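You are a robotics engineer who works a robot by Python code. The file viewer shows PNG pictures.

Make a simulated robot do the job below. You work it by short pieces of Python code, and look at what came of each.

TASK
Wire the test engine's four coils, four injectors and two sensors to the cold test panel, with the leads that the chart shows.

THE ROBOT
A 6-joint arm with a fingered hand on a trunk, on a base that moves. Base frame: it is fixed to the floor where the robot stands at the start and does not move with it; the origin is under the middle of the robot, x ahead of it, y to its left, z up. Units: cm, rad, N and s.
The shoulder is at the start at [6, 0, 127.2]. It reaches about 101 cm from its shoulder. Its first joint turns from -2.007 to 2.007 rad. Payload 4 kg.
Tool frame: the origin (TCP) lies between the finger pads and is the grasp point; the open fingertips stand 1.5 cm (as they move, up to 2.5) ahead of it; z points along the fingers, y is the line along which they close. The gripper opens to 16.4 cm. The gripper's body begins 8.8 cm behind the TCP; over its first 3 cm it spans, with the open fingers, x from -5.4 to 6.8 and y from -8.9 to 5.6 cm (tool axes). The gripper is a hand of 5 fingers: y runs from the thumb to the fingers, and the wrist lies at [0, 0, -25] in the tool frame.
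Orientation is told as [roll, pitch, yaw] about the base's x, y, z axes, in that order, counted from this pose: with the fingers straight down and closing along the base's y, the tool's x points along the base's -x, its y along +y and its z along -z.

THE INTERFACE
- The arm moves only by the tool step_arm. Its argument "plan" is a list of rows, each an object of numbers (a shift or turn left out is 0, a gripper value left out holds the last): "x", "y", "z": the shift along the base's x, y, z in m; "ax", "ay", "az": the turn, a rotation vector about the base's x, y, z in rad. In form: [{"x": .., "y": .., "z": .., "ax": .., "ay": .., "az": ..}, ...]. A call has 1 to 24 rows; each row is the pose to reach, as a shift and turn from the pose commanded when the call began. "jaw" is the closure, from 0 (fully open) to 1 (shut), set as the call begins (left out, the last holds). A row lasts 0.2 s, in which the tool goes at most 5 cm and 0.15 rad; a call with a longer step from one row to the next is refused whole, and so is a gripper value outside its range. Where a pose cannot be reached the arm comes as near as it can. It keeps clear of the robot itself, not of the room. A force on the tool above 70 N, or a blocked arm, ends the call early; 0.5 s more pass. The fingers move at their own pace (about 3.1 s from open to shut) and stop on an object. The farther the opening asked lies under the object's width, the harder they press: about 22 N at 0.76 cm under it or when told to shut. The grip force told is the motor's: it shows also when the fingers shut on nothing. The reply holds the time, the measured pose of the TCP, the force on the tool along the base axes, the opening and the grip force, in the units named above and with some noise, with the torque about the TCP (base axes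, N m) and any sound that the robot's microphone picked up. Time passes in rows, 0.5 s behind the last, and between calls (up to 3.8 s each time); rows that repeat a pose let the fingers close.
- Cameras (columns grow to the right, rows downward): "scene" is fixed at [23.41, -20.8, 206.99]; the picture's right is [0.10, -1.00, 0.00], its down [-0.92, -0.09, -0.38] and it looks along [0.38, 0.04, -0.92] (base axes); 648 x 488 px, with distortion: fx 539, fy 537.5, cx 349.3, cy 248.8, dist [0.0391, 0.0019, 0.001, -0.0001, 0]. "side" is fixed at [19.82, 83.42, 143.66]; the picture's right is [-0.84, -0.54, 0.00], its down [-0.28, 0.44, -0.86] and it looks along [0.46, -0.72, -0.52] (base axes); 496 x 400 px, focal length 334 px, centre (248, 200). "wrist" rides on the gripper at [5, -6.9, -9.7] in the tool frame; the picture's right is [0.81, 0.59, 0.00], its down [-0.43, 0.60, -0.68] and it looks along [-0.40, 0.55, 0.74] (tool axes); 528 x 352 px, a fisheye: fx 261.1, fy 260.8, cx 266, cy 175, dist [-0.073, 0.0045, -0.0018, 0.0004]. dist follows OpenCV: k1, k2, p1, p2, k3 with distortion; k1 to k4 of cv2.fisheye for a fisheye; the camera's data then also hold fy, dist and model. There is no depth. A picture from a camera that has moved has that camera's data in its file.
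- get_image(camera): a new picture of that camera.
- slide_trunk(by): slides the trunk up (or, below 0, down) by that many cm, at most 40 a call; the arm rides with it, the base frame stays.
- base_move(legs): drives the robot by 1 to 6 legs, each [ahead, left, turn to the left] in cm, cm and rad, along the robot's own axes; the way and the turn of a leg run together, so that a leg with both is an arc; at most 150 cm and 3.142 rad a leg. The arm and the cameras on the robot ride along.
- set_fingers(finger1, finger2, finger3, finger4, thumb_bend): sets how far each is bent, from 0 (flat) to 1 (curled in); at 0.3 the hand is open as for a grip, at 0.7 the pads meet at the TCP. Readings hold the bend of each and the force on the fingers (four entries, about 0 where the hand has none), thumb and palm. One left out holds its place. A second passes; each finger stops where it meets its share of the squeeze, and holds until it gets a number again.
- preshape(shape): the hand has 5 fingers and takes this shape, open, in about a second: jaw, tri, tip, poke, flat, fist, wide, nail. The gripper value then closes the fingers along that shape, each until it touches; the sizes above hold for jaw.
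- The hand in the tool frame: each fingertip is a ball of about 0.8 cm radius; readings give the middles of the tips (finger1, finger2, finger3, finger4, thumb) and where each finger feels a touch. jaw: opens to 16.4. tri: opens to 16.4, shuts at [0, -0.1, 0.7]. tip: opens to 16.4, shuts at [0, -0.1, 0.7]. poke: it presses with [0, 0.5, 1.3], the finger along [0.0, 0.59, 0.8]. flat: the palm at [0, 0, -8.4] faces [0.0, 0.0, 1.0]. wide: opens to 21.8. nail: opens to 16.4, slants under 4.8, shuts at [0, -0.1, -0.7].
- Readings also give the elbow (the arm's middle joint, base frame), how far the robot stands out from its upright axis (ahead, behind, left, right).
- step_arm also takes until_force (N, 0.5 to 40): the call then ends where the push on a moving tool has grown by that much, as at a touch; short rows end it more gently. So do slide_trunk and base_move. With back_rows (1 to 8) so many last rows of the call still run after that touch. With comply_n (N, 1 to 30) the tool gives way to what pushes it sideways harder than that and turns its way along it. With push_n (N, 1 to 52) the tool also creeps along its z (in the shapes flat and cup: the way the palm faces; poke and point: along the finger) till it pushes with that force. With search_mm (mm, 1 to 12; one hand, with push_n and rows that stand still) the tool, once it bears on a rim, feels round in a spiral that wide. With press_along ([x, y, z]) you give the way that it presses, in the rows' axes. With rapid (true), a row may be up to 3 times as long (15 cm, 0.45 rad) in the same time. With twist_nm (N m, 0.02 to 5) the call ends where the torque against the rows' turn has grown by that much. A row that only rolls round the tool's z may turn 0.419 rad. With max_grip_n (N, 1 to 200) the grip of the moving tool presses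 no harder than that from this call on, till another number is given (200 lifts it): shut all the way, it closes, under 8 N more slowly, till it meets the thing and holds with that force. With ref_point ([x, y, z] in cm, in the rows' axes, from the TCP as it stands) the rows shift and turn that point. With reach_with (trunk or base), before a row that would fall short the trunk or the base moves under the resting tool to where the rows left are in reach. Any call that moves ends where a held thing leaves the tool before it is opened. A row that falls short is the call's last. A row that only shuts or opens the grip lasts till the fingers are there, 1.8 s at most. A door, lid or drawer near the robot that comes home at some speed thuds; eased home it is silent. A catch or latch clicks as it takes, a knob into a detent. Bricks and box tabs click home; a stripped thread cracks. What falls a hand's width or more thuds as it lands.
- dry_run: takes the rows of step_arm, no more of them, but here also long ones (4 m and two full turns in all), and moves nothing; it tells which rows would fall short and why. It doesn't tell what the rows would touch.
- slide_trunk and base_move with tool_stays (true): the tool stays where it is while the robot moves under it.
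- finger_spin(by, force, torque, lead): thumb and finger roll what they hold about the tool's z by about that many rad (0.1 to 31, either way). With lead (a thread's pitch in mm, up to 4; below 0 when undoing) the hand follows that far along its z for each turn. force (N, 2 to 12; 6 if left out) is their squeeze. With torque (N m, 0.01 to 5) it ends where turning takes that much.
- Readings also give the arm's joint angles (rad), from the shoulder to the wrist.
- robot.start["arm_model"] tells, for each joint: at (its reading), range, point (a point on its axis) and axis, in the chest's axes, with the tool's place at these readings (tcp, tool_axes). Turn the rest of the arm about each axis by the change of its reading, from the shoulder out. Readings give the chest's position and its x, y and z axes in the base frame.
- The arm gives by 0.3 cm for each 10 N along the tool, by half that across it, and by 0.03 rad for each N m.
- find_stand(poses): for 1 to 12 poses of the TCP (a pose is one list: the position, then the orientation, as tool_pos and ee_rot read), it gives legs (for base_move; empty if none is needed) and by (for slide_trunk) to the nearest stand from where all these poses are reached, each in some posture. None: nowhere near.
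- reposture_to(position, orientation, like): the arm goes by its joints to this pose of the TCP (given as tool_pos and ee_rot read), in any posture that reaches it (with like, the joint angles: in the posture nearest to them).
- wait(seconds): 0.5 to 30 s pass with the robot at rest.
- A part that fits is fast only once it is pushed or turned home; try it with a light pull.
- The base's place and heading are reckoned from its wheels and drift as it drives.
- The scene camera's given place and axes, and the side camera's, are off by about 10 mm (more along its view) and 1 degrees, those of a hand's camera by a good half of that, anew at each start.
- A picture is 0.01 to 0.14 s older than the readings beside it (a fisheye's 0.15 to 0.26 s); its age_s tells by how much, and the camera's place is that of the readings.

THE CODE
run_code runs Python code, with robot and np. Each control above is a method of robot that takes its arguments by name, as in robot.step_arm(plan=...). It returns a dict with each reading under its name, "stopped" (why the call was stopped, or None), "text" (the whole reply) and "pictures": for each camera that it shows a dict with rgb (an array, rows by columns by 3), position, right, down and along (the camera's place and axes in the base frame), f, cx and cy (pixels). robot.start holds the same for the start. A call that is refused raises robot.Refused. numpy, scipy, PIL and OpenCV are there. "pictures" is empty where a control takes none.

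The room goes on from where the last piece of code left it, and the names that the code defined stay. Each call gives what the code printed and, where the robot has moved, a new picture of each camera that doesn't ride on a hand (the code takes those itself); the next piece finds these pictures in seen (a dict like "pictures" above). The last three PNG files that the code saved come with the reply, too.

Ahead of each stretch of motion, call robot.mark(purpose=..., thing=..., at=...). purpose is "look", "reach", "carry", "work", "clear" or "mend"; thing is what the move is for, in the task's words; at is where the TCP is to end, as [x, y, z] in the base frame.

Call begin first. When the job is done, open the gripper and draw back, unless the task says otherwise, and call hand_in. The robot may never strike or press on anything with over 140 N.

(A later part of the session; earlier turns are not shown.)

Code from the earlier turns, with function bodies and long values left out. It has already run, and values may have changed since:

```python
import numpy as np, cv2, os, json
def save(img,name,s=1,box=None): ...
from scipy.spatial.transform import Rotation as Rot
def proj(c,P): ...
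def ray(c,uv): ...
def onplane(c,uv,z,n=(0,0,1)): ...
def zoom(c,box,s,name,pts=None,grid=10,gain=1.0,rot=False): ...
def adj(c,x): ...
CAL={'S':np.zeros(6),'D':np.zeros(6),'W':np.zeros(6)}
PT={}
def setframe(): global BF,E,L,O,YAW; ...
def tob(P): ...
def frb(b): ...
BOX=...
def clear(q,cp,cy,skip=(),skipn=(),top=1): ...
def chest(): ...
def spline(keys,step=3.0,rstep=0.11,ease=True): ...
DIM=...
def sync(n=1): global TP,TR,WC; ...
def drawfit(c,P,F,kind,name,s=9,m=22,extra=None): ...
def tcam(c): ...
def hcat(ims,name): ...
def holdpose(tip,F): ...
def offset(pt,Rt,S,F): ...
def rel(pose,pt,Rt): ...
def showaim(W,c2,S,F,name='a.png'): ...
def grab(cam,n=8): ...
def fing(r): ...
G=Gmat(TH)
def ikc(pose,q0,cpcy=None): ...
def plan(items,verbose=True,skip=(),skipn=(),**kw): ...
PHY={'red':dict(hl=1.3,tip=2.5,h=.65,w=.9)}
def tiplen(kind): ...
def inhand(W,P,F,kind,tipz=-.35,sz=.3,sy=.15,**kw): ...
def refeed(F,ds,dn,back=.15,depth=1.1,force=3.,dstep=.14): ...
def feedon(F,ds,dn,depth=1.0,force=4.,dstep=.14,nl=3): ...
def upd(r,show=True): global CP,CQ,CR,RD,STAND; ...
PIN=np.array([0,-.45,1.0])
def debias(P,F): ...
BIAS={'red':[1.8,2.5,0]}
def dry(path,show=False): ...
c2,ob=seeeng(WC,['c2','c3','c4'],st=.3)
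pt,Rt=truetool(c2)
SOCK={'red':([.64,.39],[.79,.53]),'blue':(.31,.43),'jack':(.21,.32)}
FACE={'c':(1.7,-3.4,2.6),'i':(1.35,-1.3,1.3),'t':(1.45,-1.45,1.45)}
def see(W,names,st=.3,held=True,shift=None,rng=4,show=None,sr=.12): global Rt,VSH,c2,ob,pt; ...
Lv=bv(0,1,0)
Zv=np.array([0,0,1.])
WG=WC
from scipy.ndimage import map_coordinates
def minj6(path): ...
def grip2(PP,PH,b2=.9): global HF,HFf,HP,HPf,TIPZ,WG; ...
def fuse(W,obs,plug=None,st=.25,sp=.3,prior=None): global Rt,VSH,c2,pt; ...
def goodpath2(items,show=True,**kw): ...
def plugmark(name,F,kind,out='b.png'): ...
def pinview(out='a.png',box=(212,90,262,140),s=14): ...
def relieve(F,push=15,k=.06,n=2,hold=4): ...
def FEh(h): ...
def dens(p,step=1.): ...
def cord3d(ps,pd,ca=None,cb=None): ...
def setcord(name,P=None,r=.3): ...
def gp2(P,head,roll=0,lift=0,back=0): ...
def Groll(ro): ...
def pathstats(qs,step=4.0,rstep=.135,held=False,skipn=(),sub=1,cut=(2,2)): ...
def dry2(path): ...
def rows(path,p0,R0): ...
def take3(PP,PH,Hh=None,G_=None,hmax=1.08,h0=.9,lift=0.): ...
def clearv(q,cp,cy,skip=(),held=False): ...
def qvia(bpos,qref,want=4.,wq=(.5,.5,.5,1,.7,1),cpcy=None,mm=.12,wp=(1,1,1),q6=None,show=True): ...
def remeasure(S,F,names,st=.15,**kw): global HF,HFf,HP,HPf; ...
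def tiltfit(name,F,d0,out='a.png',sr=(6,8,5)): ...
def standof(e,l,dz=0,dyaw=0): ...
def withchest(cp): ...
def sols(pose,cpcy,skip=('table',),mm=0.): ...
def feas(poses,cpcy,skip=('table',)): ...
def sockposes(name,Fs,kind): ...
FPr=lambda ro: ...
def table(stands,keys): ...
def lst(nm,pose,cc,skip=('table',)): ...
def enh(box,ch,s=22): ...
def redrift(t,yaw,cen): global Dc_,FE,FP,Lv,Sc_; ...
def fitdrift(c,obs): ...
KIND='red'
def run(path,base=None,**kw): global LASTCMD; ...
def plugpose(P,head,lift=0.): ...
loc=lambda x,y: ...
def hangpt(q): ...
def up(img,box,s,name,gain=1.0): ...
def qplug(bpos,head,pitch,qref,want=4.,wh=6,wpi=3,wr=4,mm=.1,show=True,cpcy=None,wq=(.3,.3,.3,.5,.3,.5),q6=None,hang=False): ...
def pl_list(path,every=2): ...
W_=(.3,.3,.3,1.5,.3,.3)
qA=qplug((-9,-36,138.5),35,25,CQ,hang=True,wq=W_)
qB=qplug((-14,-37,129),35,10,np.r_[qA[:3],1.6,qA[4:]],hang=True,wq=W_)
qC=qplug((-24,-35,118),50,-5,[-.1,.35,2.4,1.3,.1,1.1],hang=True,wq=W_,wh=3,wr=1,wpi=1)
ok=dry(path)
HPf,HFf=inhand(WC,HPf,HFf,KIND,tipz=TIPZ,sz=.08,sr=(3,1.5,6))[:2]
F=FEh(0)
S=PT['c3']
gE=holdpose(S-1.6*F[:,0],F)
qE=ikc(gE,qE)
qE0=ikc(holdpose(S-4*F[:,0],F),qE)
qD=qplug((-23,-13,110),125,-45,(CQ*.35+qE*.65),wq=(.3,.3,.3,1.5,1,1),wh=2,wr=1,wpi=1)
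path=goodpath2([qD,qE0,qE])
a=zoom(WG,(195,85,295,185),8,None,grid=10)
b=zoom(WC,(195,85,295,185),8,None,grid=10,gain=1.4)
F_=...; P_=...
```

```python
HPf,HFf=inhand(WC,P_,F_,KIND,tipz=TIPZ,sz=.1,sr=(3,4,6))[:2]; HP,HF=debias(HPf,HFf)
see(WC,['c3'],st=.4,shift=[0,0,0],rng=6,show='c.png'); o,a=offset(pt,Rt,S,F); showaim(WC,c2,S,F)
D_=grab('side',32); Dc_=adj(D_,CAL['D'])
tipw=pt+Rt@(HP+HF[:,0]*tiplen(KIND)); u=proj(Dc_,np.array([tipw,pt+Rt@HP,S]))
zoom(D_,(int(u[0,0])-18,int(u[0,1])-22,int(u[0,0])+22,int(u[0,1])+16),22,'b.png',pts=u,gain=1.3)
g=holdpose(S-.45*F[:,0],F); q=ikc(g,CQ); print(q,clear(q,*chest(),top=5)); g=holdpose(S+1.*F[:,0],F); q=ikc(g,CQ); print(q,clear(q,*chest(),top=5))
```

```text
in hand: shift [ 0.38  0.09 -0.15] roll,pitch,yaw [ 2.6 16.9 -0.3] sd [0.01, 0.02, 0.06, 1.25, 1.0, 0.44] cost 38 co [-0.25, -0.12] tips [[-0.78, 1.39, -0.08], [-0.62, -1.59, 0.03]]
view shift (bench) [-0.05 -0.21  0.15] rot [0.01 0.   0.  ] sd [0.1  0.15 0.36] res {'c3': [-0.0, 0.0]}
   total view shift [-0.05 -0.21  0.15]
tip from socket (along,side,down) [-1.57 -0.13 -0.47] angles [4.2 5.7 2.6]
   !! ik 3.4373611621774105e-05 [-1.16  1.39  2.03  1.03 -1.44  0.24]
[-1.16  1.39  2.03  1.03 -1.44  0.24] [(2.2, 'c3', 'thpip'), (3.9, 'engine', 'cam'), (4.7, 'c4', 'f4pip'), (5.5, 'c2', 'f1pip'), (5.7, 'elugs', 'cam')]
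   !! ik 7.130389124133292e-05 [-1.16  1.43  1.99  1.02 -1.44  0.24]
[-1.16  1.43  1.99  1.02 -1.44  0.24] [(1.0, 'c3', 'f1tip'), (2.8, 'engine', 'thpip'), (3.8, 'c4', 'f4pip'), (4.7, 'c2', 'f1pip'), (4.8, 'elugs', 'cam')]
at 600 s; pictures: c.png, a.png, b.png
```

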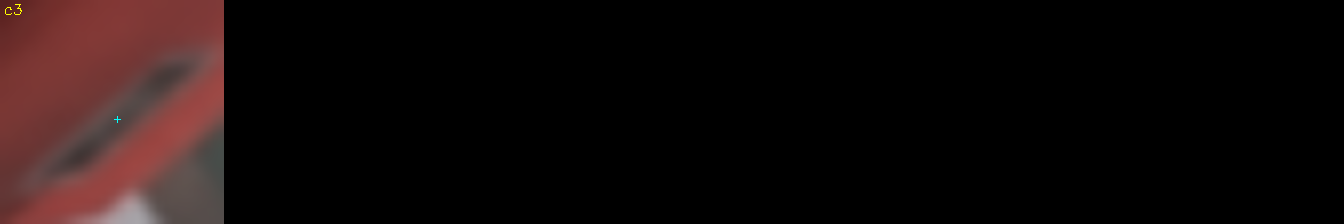

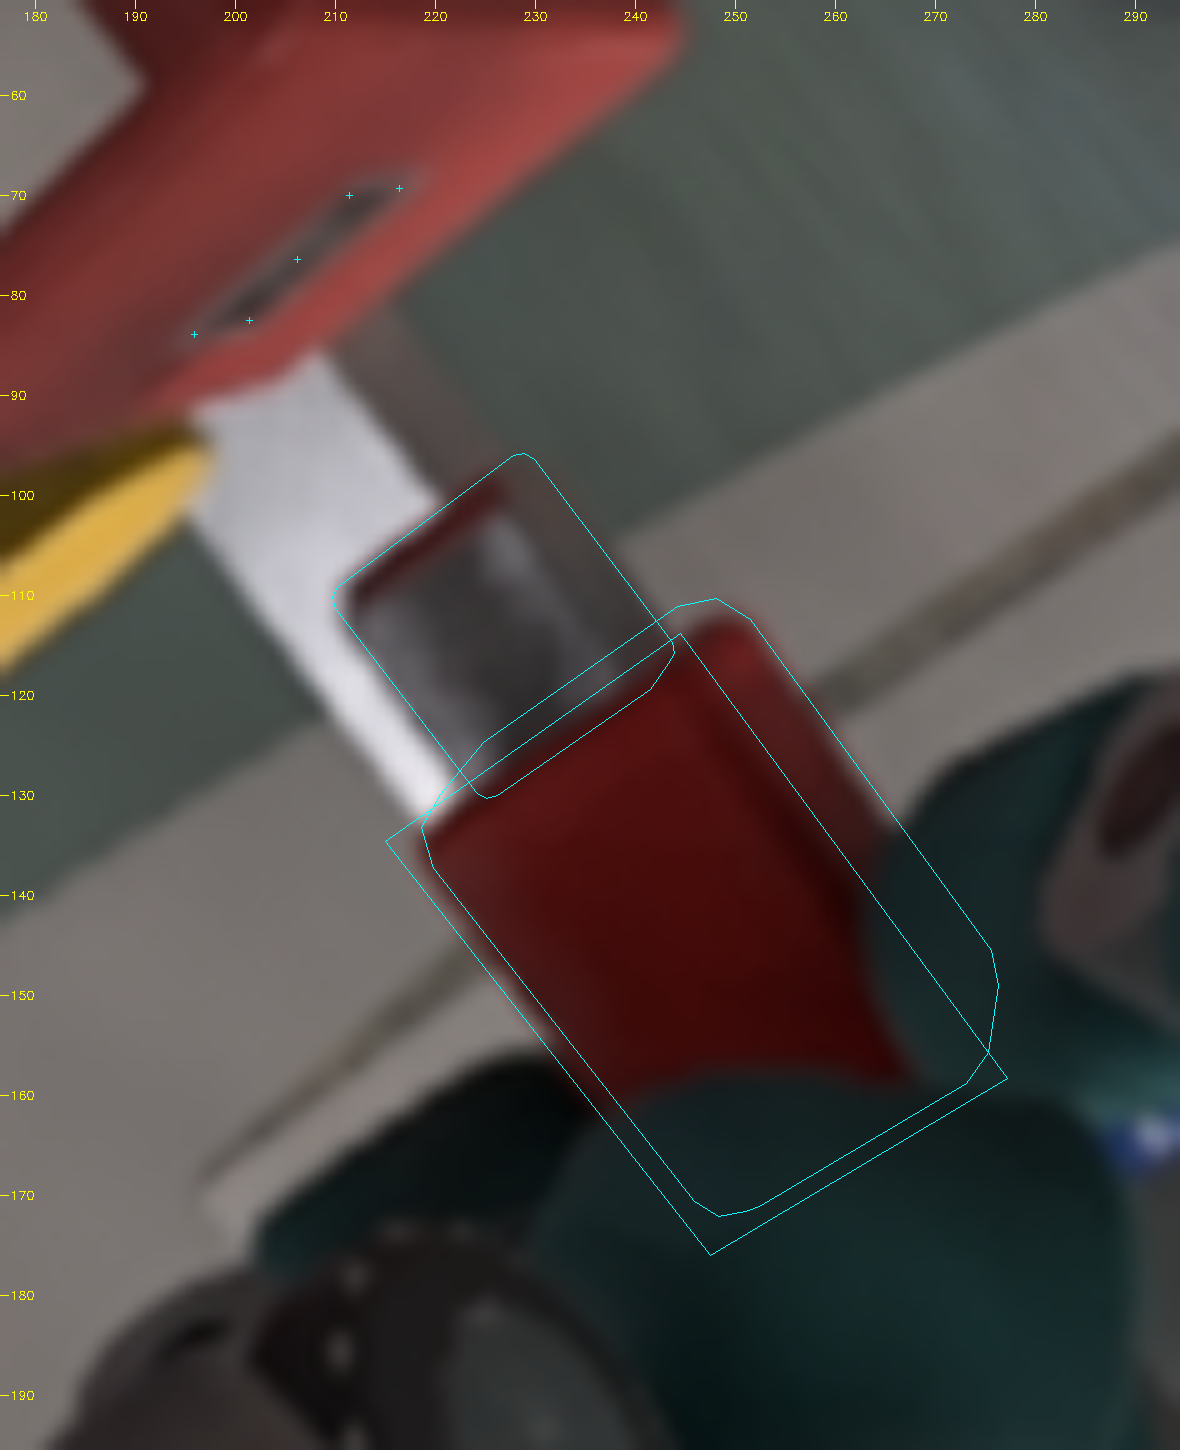

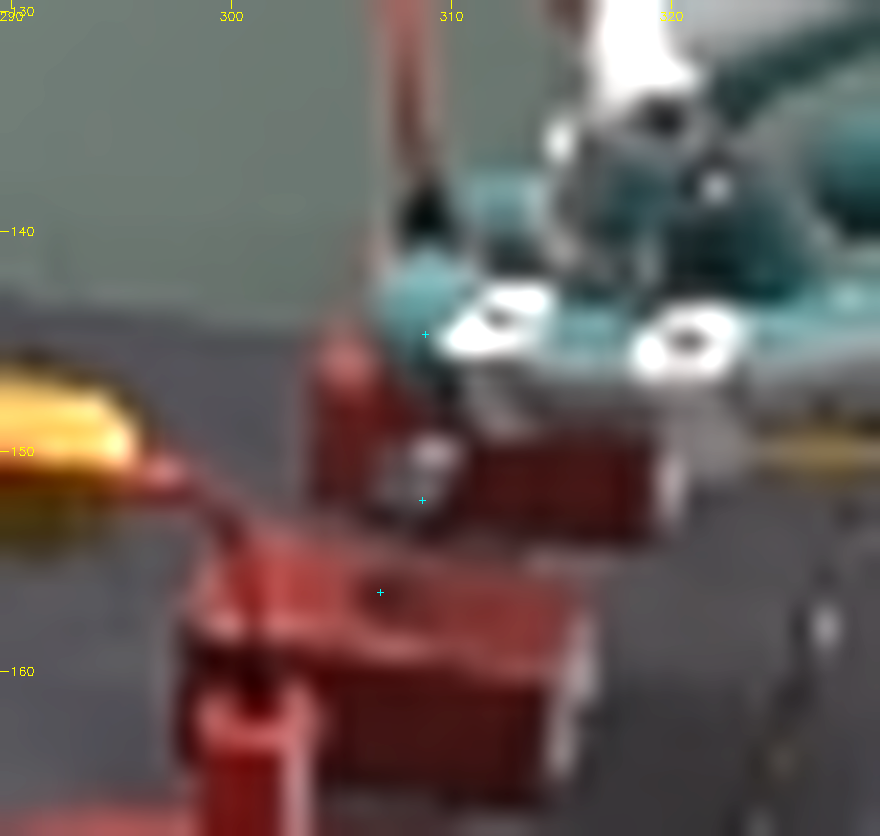

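```python
F2=F@Rot.from_euler('y',2.8,degrees=True).as_matrix()
g=rel(holdpose(S-F[:,0]*.45,F2),pt,Rt); print(ikc(g,CQ))
robot.mark(purpose='carry',thing='red plug into coil 3',at=rel(holdpose(S+F[:,0]*.9,F2),pt,Rt)[0].round(1).tolist())
r=run(spline([(TP,TR),g],.6,.03)+[g]); fing(r); sync(4)
o=remeasure(S,F,['c3'])
D_=grab('side',32); Dc_=adj(D_,CAL['D'])
tipw=pt+Rt@(HP+HF[:,0]*tiplen(KIND)); u=proj(Dc_,np.array([tipw,pt+Rt@HP,S]))
zoom(D_,(int(u[0,0])-18,int(u[0,1])-22,int(u[0,0])+22,int(u[0,1])+16),22,'b.png',pts=u,gain=1.3)
```

```text
[-1.15  1.36  2.05  1.   -1.39  0.23]
t=601.5 q [-1.15  1.35  2.05  1.01 -1.38  0.22] stop:  ['touch: [[0.99, -0.18, 0.48], -, -, [-0.88, -0.2, 0.5], -]']
   err [-0.11  0.13  0.02] [-0.41  0.24 -0.05] bench [-23.91  -5.7  100.65]
   bend 0.68 0.68 f1 [ 1.48 -0.1   0.84] f4 [-1.5  -0.27  0.87] forces [7.8, 0.0, 0.1, 7.9, 0.0, 0.0] F bench [-0.4  0.2 -0.3]
in hand: shift [ 0.4   0.07 -0.12] roll,pitch,yaw [ 3.  17.7  0.6] sd [0.01, 0.02, 0.04, 0.91, 0.62, 0.33] cost 44 co [-0.16, -0.06] tips [[-0.77, 1.42, -0.13], [-0.65, -1.56, -0.0]]
   total view shift [-0.05 -0.21  0.15]
tip from socket (along,side,down) [-0.46  0.15 -0.1 ] angles [0.3 4.  0.5]
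at 602 s; pictures: scene, side, a.png, b.png
```

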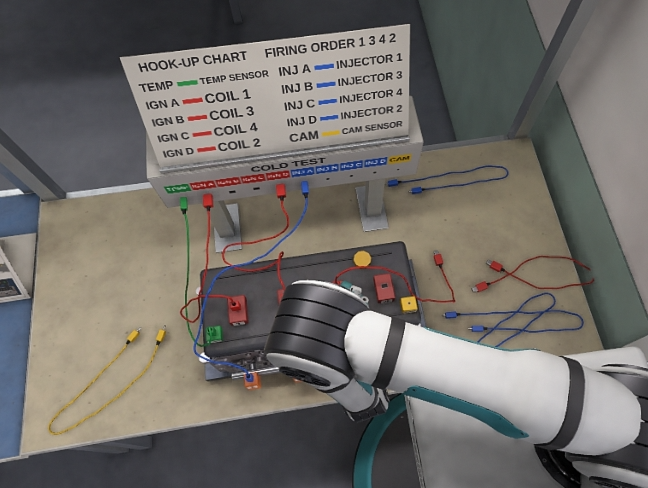

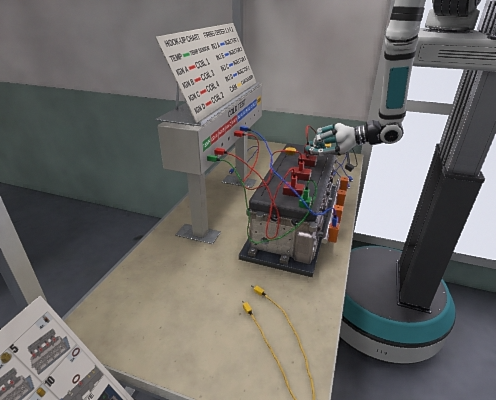

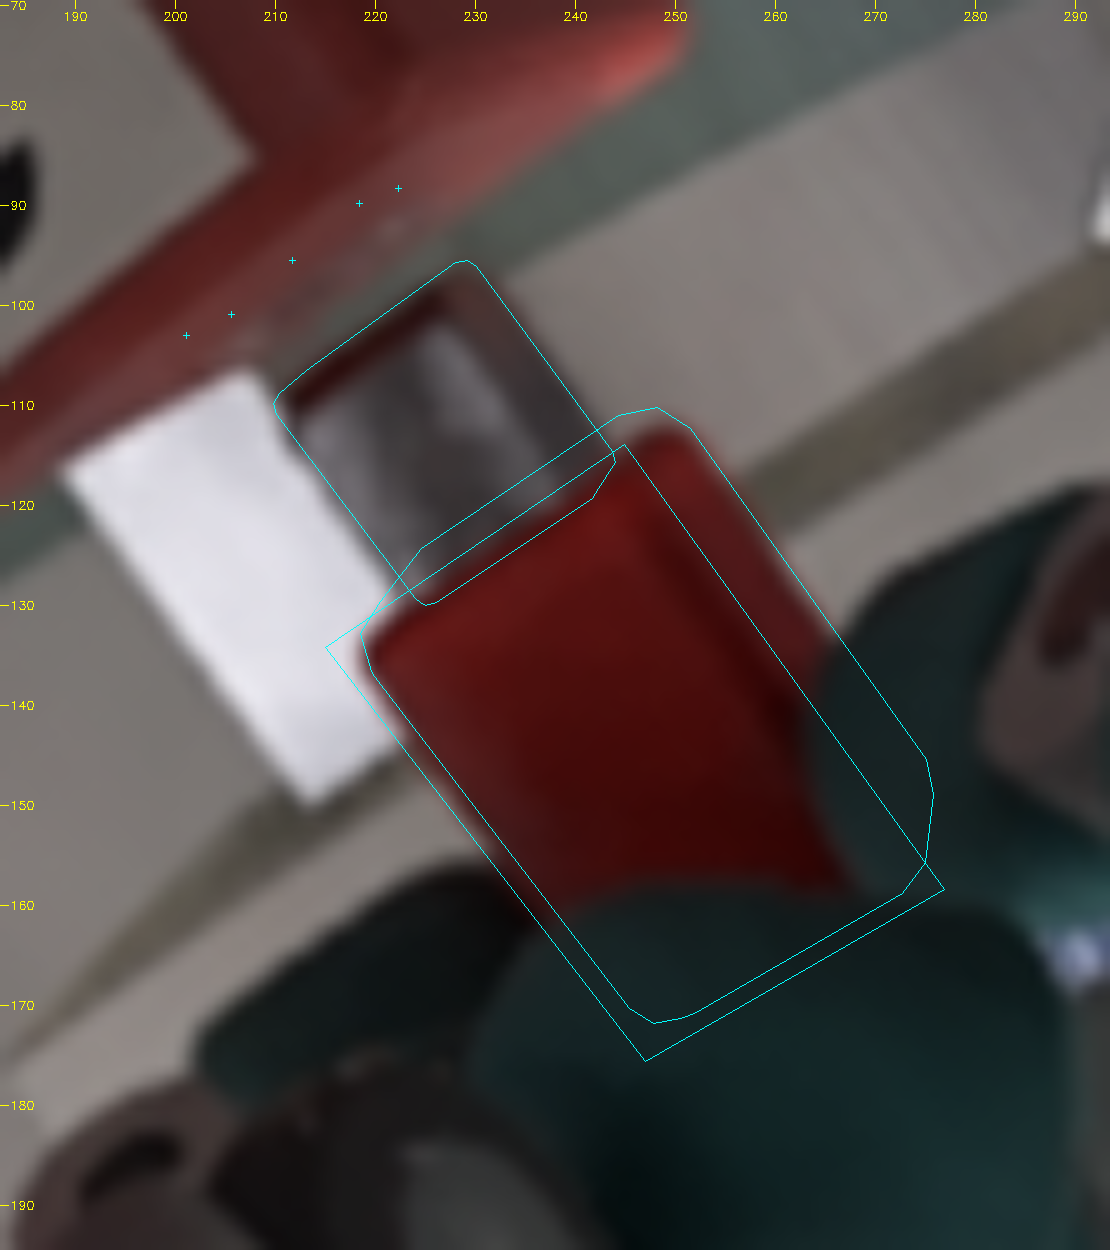

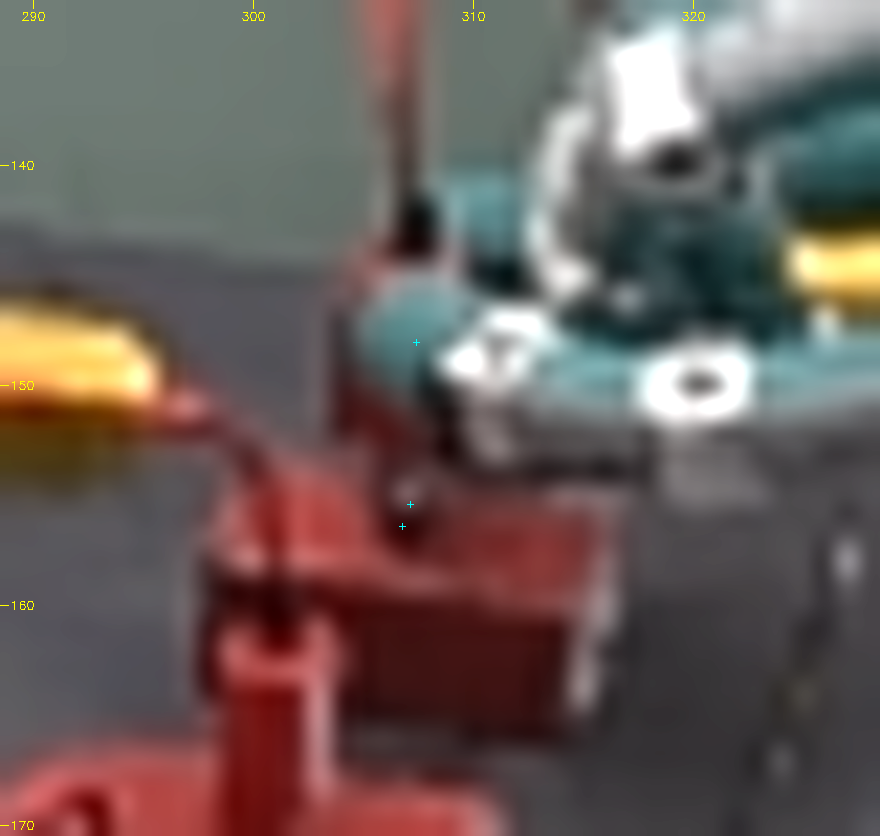

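```python
r=feedon(F,-.14,.08,1.5,4.); sync(8); fuse(WC,{},st=.1)
HPf,HFf=inhand(WC,HPf,HFf,KIND,tipz=TIPZ,sz=.05,sr=(1.5,.8,6))[:2]; HP,HF=debias(HPf,HFf); offset(pt,Rt,S,F); pinview('a.png',(190,75,280,165),10)
```

```text
t=603.2 q [-1.15  1.36  2.04  1.   -1.38  0.23] stop: stopped in row 6: the force on the tool changed by as much as was asked; th ['touch: [[1.0, -0.16, 0.38], -, -, [-0.93, -0.02, 0.34], -]']
   bend 0.68 0.68 f1 [1.43 0.04 0.73] f4 [-1.37 -0.15  0.61] forces [8.3, 0.1, 0.0, 8.1, 0.0, 0.0] F bench [-0.9  0.3  2. ]
   moved [ 0.52 -0.23  0.18]
   fused view shift [-0.05 -0.21  0.15] sd [0.1 0.1 0.1] res []
in hand: shift [ 0.22  0.13 -0.19] roll,pitch,yaw [ 4.  18.1  0.8] sd [0.01, 0.02, 0.04, 0.88, 0.63, 0.33] cost 54 co [0.17, -0.09] tips [[-0.78, 1.32, -0.09], [-0.7, -1.49, -0.08]]
tip from socket (along,side,down) [-0.09 -0.   -0.06] angles [1.3 4.2 1. ]
at 603 s; pictures: scene, side, a.png
```

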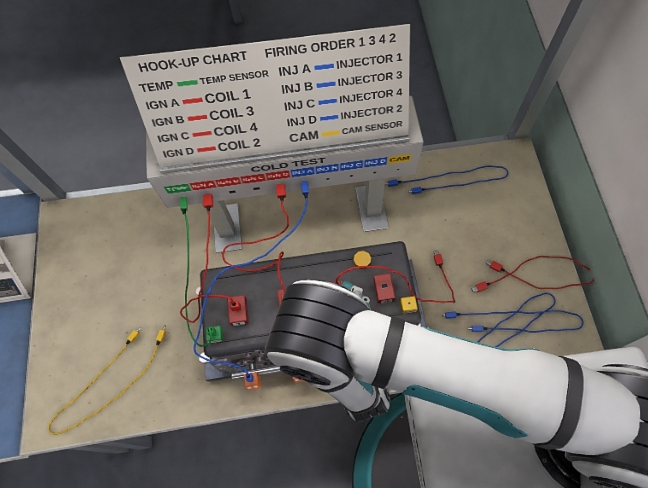

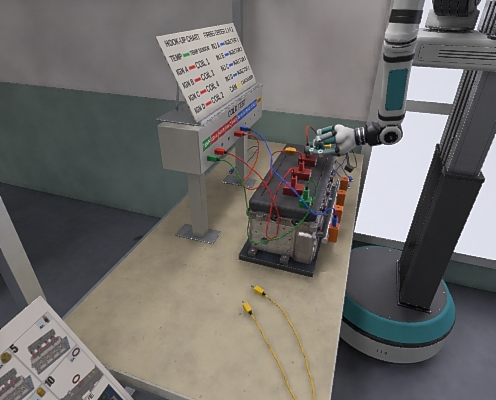

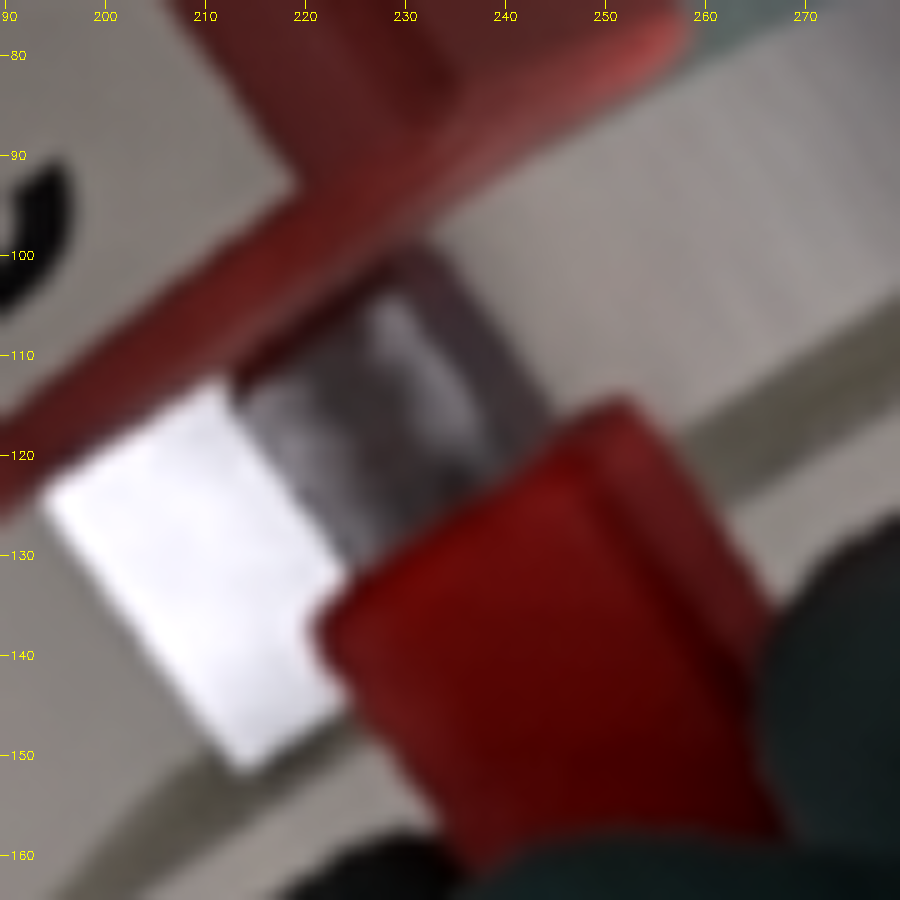

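```python
D_=grab('side',64); Dc_=adj(D_,CAL['D']); sync(16); fuse(WC,{},st=.1)
tipw=pt+Rt@(HP+HF[:,0]*tiplen(KIND)); u=proj(Dc_,np.array([tipw,pt+Rt@HP,S,S+E*.3,S+Lv*.3,S+Zv*1])); print(u)
zoom(D_,(296,140,318,164),36,'b.png',pts=u[:3],gain=1.6,grid=2)
b=BOX['c3']; lo,hi=np.array(b[0]),np.array(b[1]); cor=np.array([[x,y,z] for x in (lo[0],hi[0]) for y in (lo[1],hi[1]) for z in (93.9,hi[2])])
uv=proj(c2,np.array([frb(p) for p in cor])); sk=proj(c2,np.array([S+F@[0,y,z] for y in (-.6,.6) for z in (-.35,.35)]))
zoom(WC,(110,20,290,180),6,'a.png',pts=np.vstack([uv,sk]),gain=1.3); print(uv.round(1))
```

```text
fused view shift [-0.05 -0.21  0.15] sd [0.1 0.1 0.1] res []
[[306.99 156.21]
 [307.24 148.87]
 [306.8  156.44]
 [305.93 156.32]
 [306.64 156.79]
 [307.1  153.74]]
[[124.4  97.2]
 [157.6 145.3]
 [188.3  34.3]
 [228.4  88.4]
 [186.1  80. ]
 [208.9 111.5]
 [233.   43.3]
 [257.7  76.7]]
at 603 s; pictures: b.png, a.png
```

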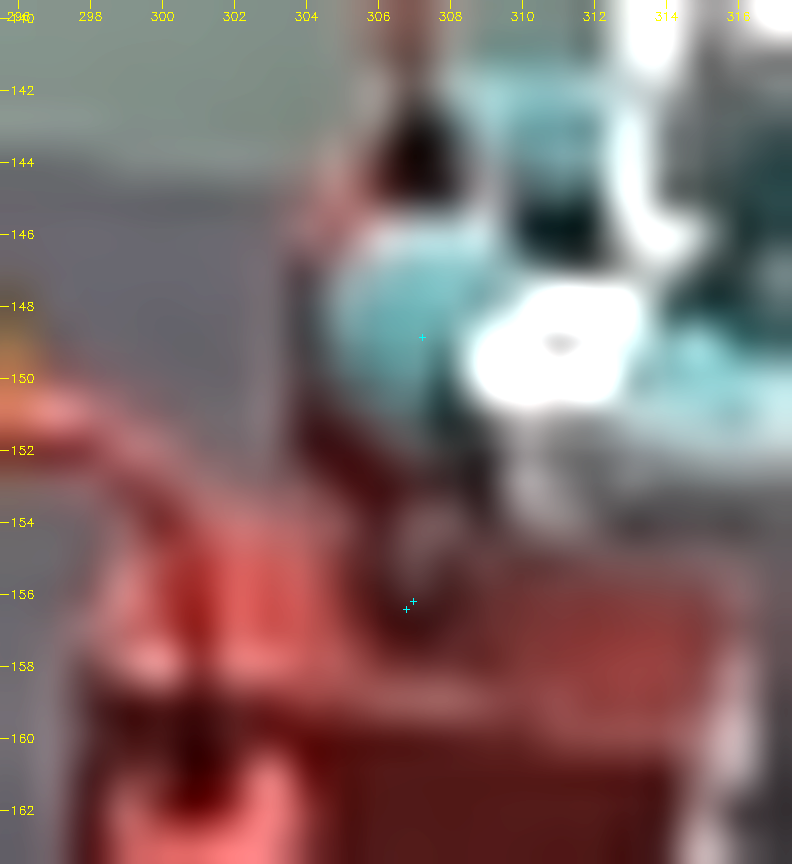

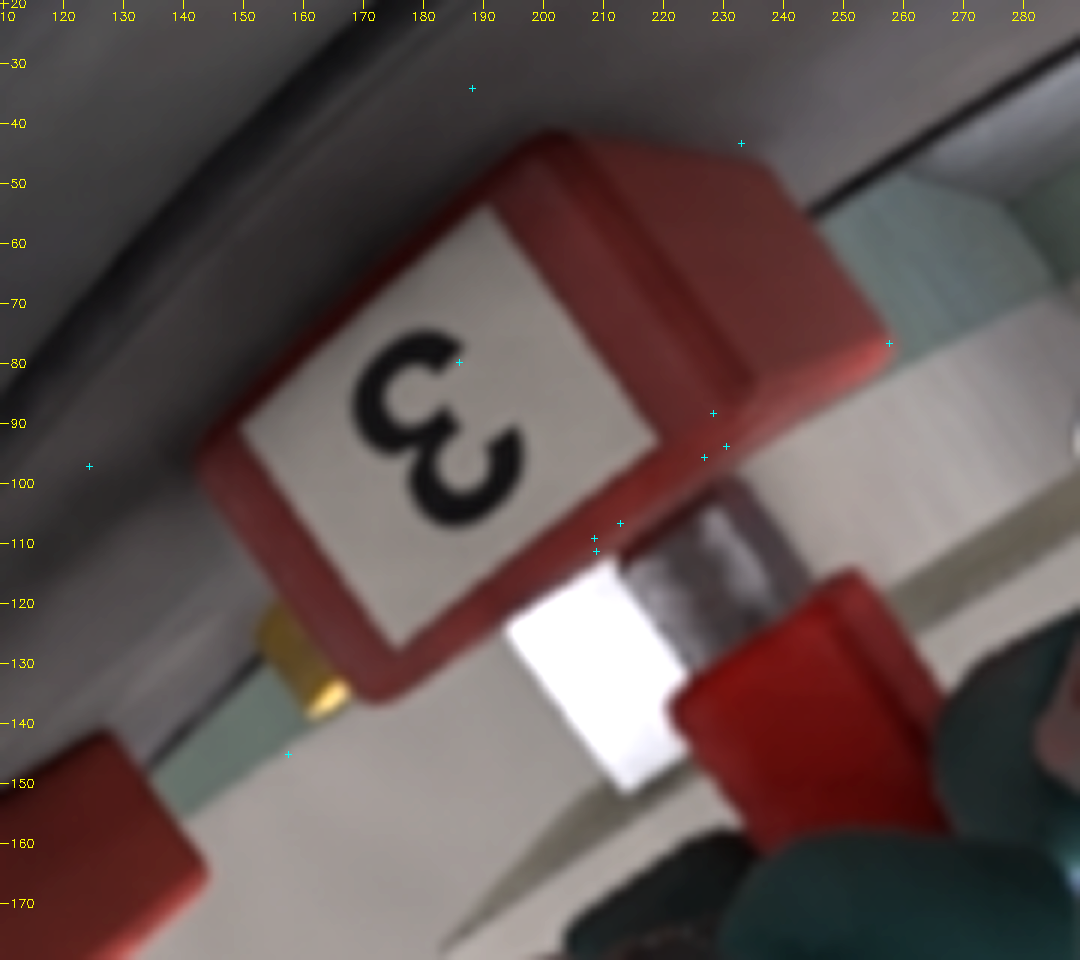

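```python
r=refeed(F,-.04,.13,back=.25,depth=1.2,force=4.5); sync(8); fuse(WC,{},st=.1)
HPf,HFf=inhand(WC,HPf,HFf,KIND,tipz=TIPZ,sz=.05,sr=(1.5,.8,6))[:2]; HP,HF=debias(HPf,HFf); offset(pt,Rt,S,F); pinview('a.png',(190,75,280,165),10)
```

```text
t=605.1 q [-1.14  1.36  2.04  1.   -1.38  0.23] stop: stopped in row 7: the force on the tool changed by as much as was asked; th ['touch: [[0.98, 0.0, 0.37], -, -, [-0.85, 0.02, 0.38], -]']
   bend 0.68 0.69 f1 [ 1.54 -0.01  0.7 ] f4 [-1.41 -0.06  0.7 ] forces [8.6, 0.1, 0.0, 8.2, 0.0, 0.0] F bench [-0.8  0.3  2.3]
   moved [ 0.06 -0.02  0.16]
   fused view shift [-0.05 -0.21  0.15] sd [0.1 0.1 0.1] res []
in hand: shift [ 0.13  0.14 -0.13] roll,pitch,yaw [ 4.6 18.6  0.5] sd [0.01, 0.01, 0.04, 0.87, 0.64, 0.34] cost 46 co [0.22, -0.01] tips [[-0.64, 1.4, -0.2], [-0.66, -1.54, 0.02]]
tip from socket (along,side,down) [-0.14 -0.02  0.11] angles [1.9 4.8 0.7]
at 605 s; pictures: scene, side, a.png
```

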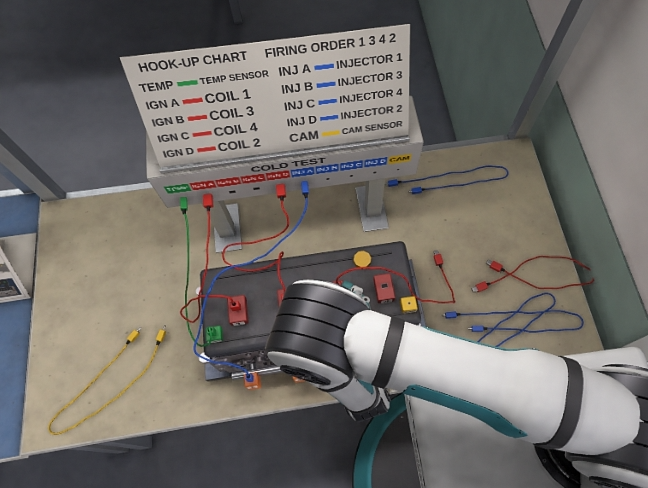

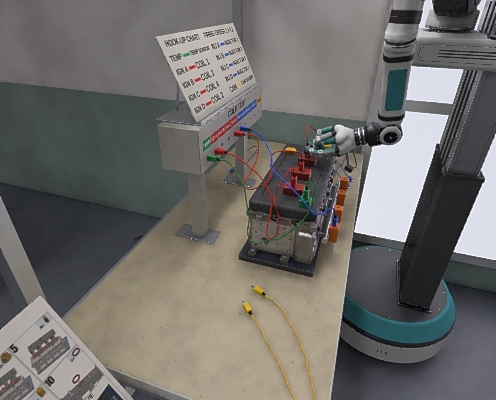

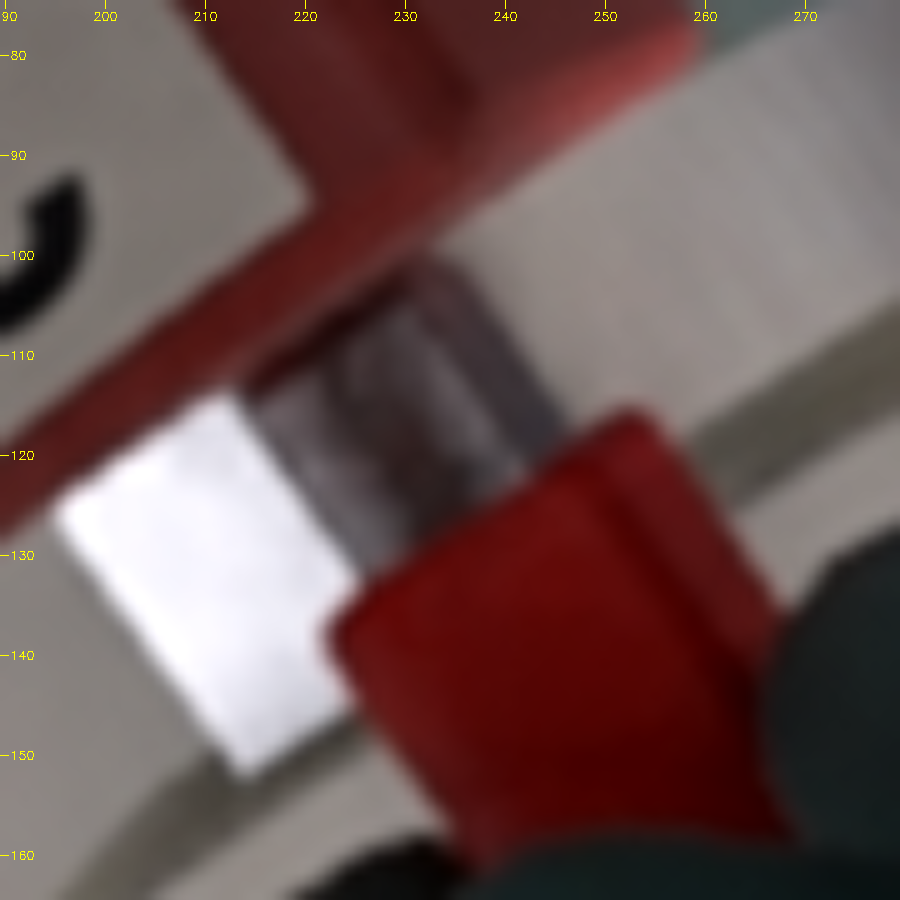

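```python
Dprev=D_; D_=grab('side',96); Dc_=adj(D_,CAL['D']); sync(16); fuse(WC,{},st=.1)
tipw=pt+Rt@(HP+HF[:,0]*tiplen(KIND)); u=proj(Dc_,np.array([tipw,pt+Rt@HP,S])); print(u)
a=zoom(Dprev,(296,140,318,164),36,None,gain=1.8,grid=2); b=zoom(D_,(296,140,318,164),36,None,pts=u[:3],gain=1.8,grid=2); hcat([a,b],'b.png')
S_=grab('scene',48); Sc_=adj(S_,CAL['S'])
zoom(S_,(365,265,405,310),22,'a.png',pts=proj(Sc_,np.array([PT['c4']])),gain=1.3,grid=5)
zoom(WC,(130,30,270,150),9,'c.png',gain=1.3)
print([ (k,tob(PT[k]).round(2)) for k in ('c1','c2','c3','c4')])
```

```text
fused view shift [-0.05 -0.21  0.15] sd [0.1 0.1 0.1] res []
[[306.54 156.  ]
 [306.69 148.67]
 [306.8  156.44]]
[('c1', array([-23.14,  15.27,  96.53])), ('c2', array([-23.14,   4.68,  96.53])), ('c3', array([-23.13,  -5.92,  96.53])), ('c4', array([-23.13, -16.5 ,  96.53]))]
at 605 s; pictures: b.png, a.png, c.png
```

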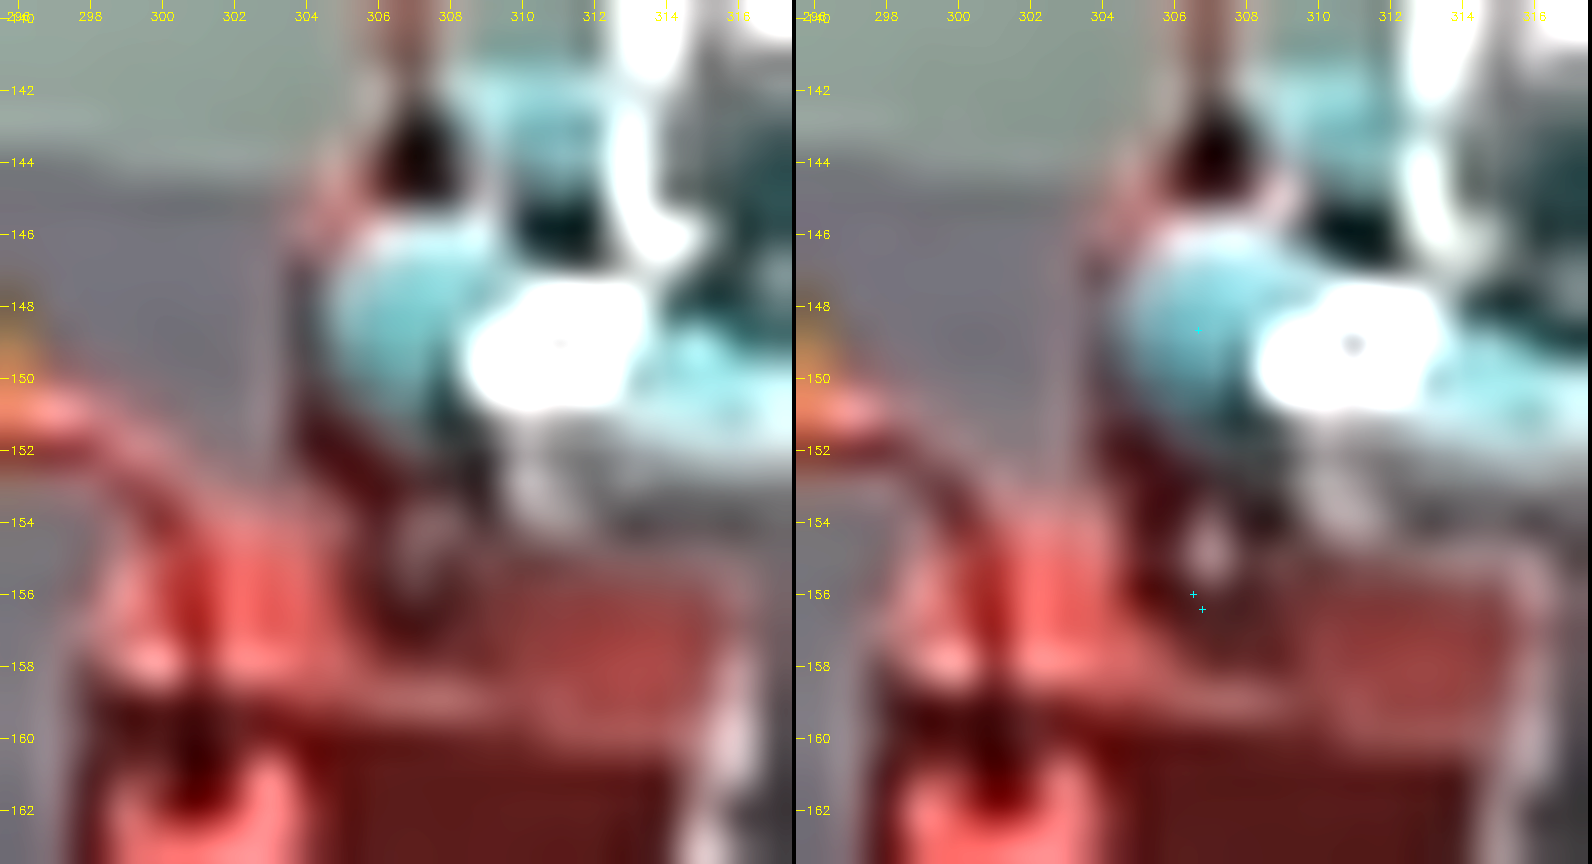

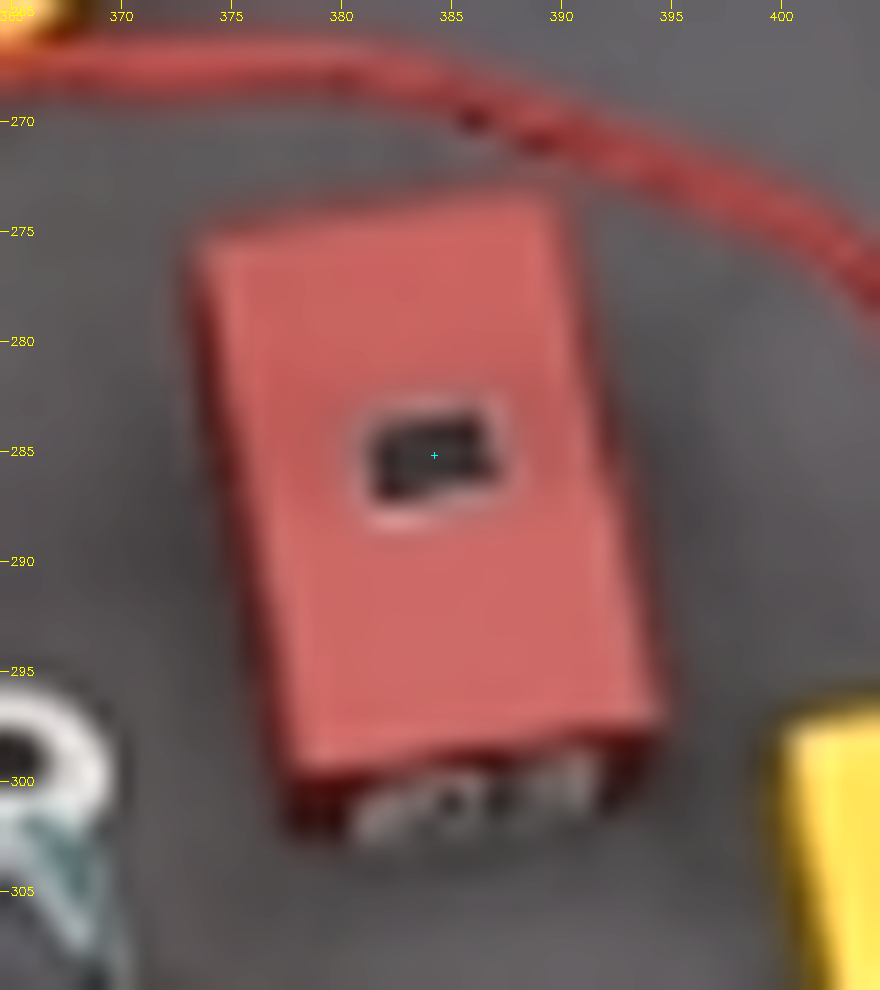

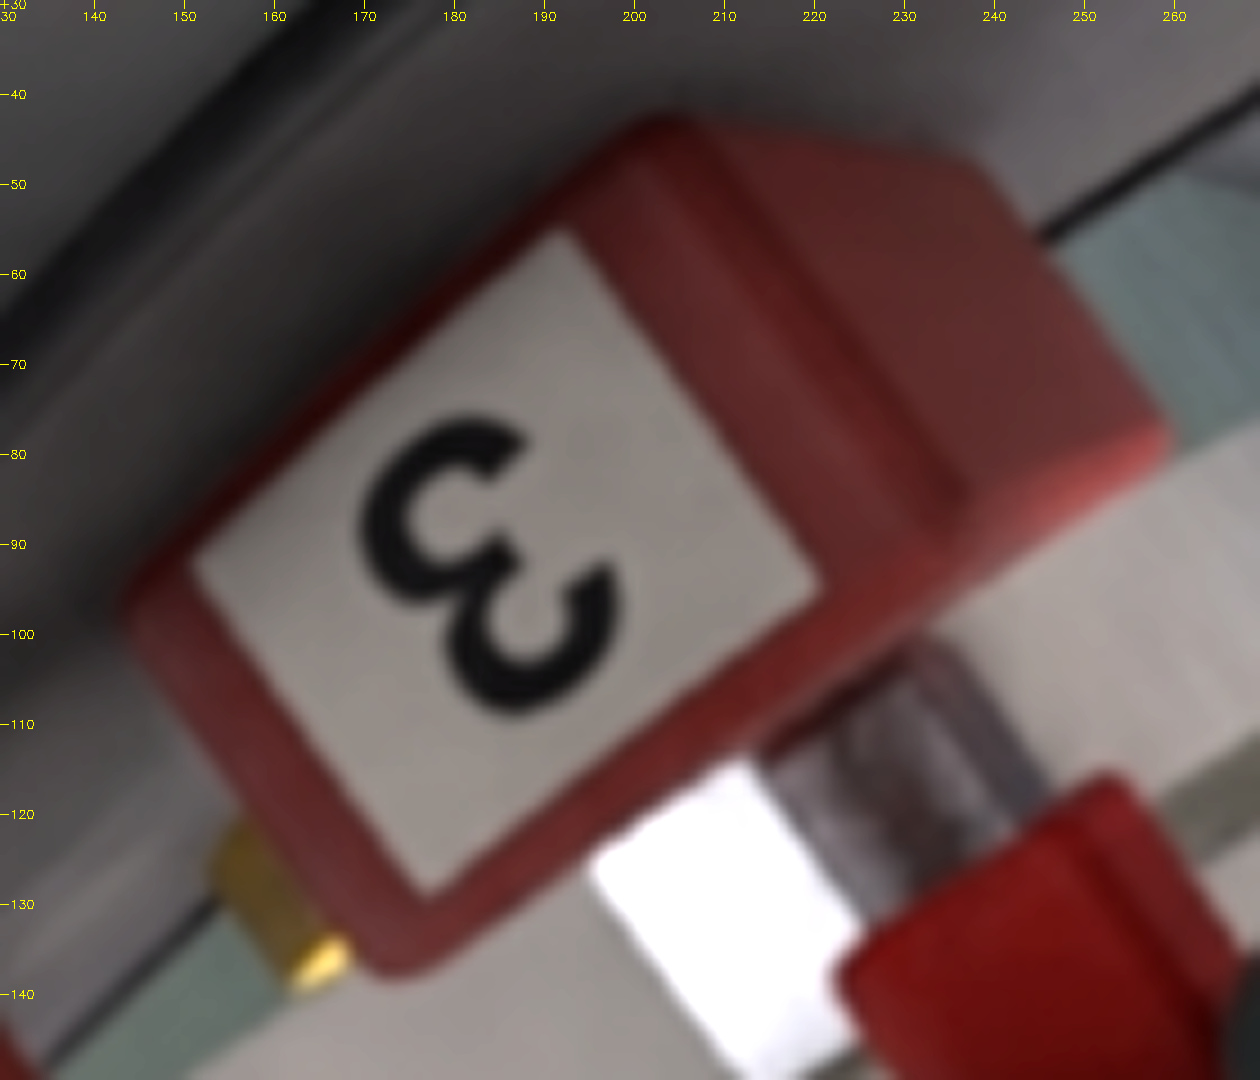

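```python
def edgeline(im,p,q,hw=3.,n=14):
    """refine a straight edge between pixels p and q: returns edge points"""
    p,q=np.array(p,float),np.array(q,float); d=(q-p)/np.linalg.norm(q-p); nr=np.array([-d[1],d[0]]); out=[]
    for t in np.linspace(0,1,n):
        c=p+(q-p)*t; s=np.arange(-hw,hw+.01,.25); X=c[None]+s[:,None]*nr
        v=np.stack([np.mean([map_coordinates(im[...,k],[(X+d*o)[:,1],(X+d*o)[:,0]],order=1) for o in (-1,0,1)],0) for k in range(3)],1)
        g=np.linalg.norm(np.gradient(v,axis=0),axis=1); g=np.clip(g-g.max()*.45,0,None)**2; out.append(c+nr*(g@s)/g.sum())
    return np.array(out)
def rdir(c,u):
    r=ray(c,u); r=r[1] if isinstance(r,tuple) else r; r=np.ravel(r); return r/np.linalg.norm(r)
def az(c,U):
    R_=np.array([rdir(c,u) for u in U])@np.array([E,Lv,Zv]).T; return np.degrees(np.arctan2(R_[:,1],R_[:,0]))
im=WC['f32']; ed={'coilFR':((146,104),(155,117)),'labR':((153,96),(174,126)),'labL':((195,59),(218,91)),'coilRL':((241,52),(257,73)),'bladeR':((215,117),(223,128)),'bladeL':((238,104),(244,113)),'bodyR':((224,142),(233,154))}
allp=[]
AZ={}
for k,(p,q) in ed.items():
    U=edgeline(im,p,q,2.5); a_=az(c2,U); AZ[k]=a_.mean(); allp.append(U); print(k,a_.mean().round(2),a_.std().round(2),(a_[-3:].mean()-a_[:3].mean()).round(2))
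zoom(WC,(130,30,270,160),8,'c.png',gain=1.3,pts=np.vstack(allp))
cb=tob(c2['position'])-tob(S); print('camera from socket',cb,'socket az',np.degrees(np.arctan2(-cb[1],-cb[0])))
ims=S_['f32']; z4=PT['c4'][2]
for k,(p,q) in {'rear':((376,274.8),(387,273.3)),'front':((380,299.3),(392,297.8)),'right':((390.6,278),(394,294)),'left':((374,279),(377.3,296))}.items():
    U=edgeline(ims,p,q,1.5); P=tob(np.array([onplane(Sc_,u,z4) for u in U]))-tob(PT['c4']); print(k,P.mean(0).round(2),P.std(0).round(2))
print(FACE,SOCK)
```

```text
coilFR -32.55 0.04 0.09
labR -30.26 0.01 -0.0
labL -17.98 0.01 -0.0
coilRL -8.86 0.04 -0.02
bladeR -22.09 0.01 -0.01
bladeL -16.25 0.03 -0.07
bodyR -23.7 0.03 -0.06
camera from socket [-12.48   4.35   0.51] socket az -19.237382245144904
rear [2.55 0.13 0.  ] [0.03 0.75 0.  ]
front [-2.99  0.17  0.  ] [0.04 0.8  0.  ]
right [-0.45 -1.6   0.  ] [1.14 0.03 0.  ]
left [-0.23  1.86  0.  ] [1.21 0.03 0.  ]
{'c': (1.7, -3.4, 2.6), 'i': (1.35, -1.3, 1.3), 't': (1.45, -1.45, 1.45)} {'red': ([0.64, 0.39], [0.79, 0.53]), 'blue': (0.31, 0.43), 'jack': (0.21, 0.32)}
at 605 s; pictures: c.png
```

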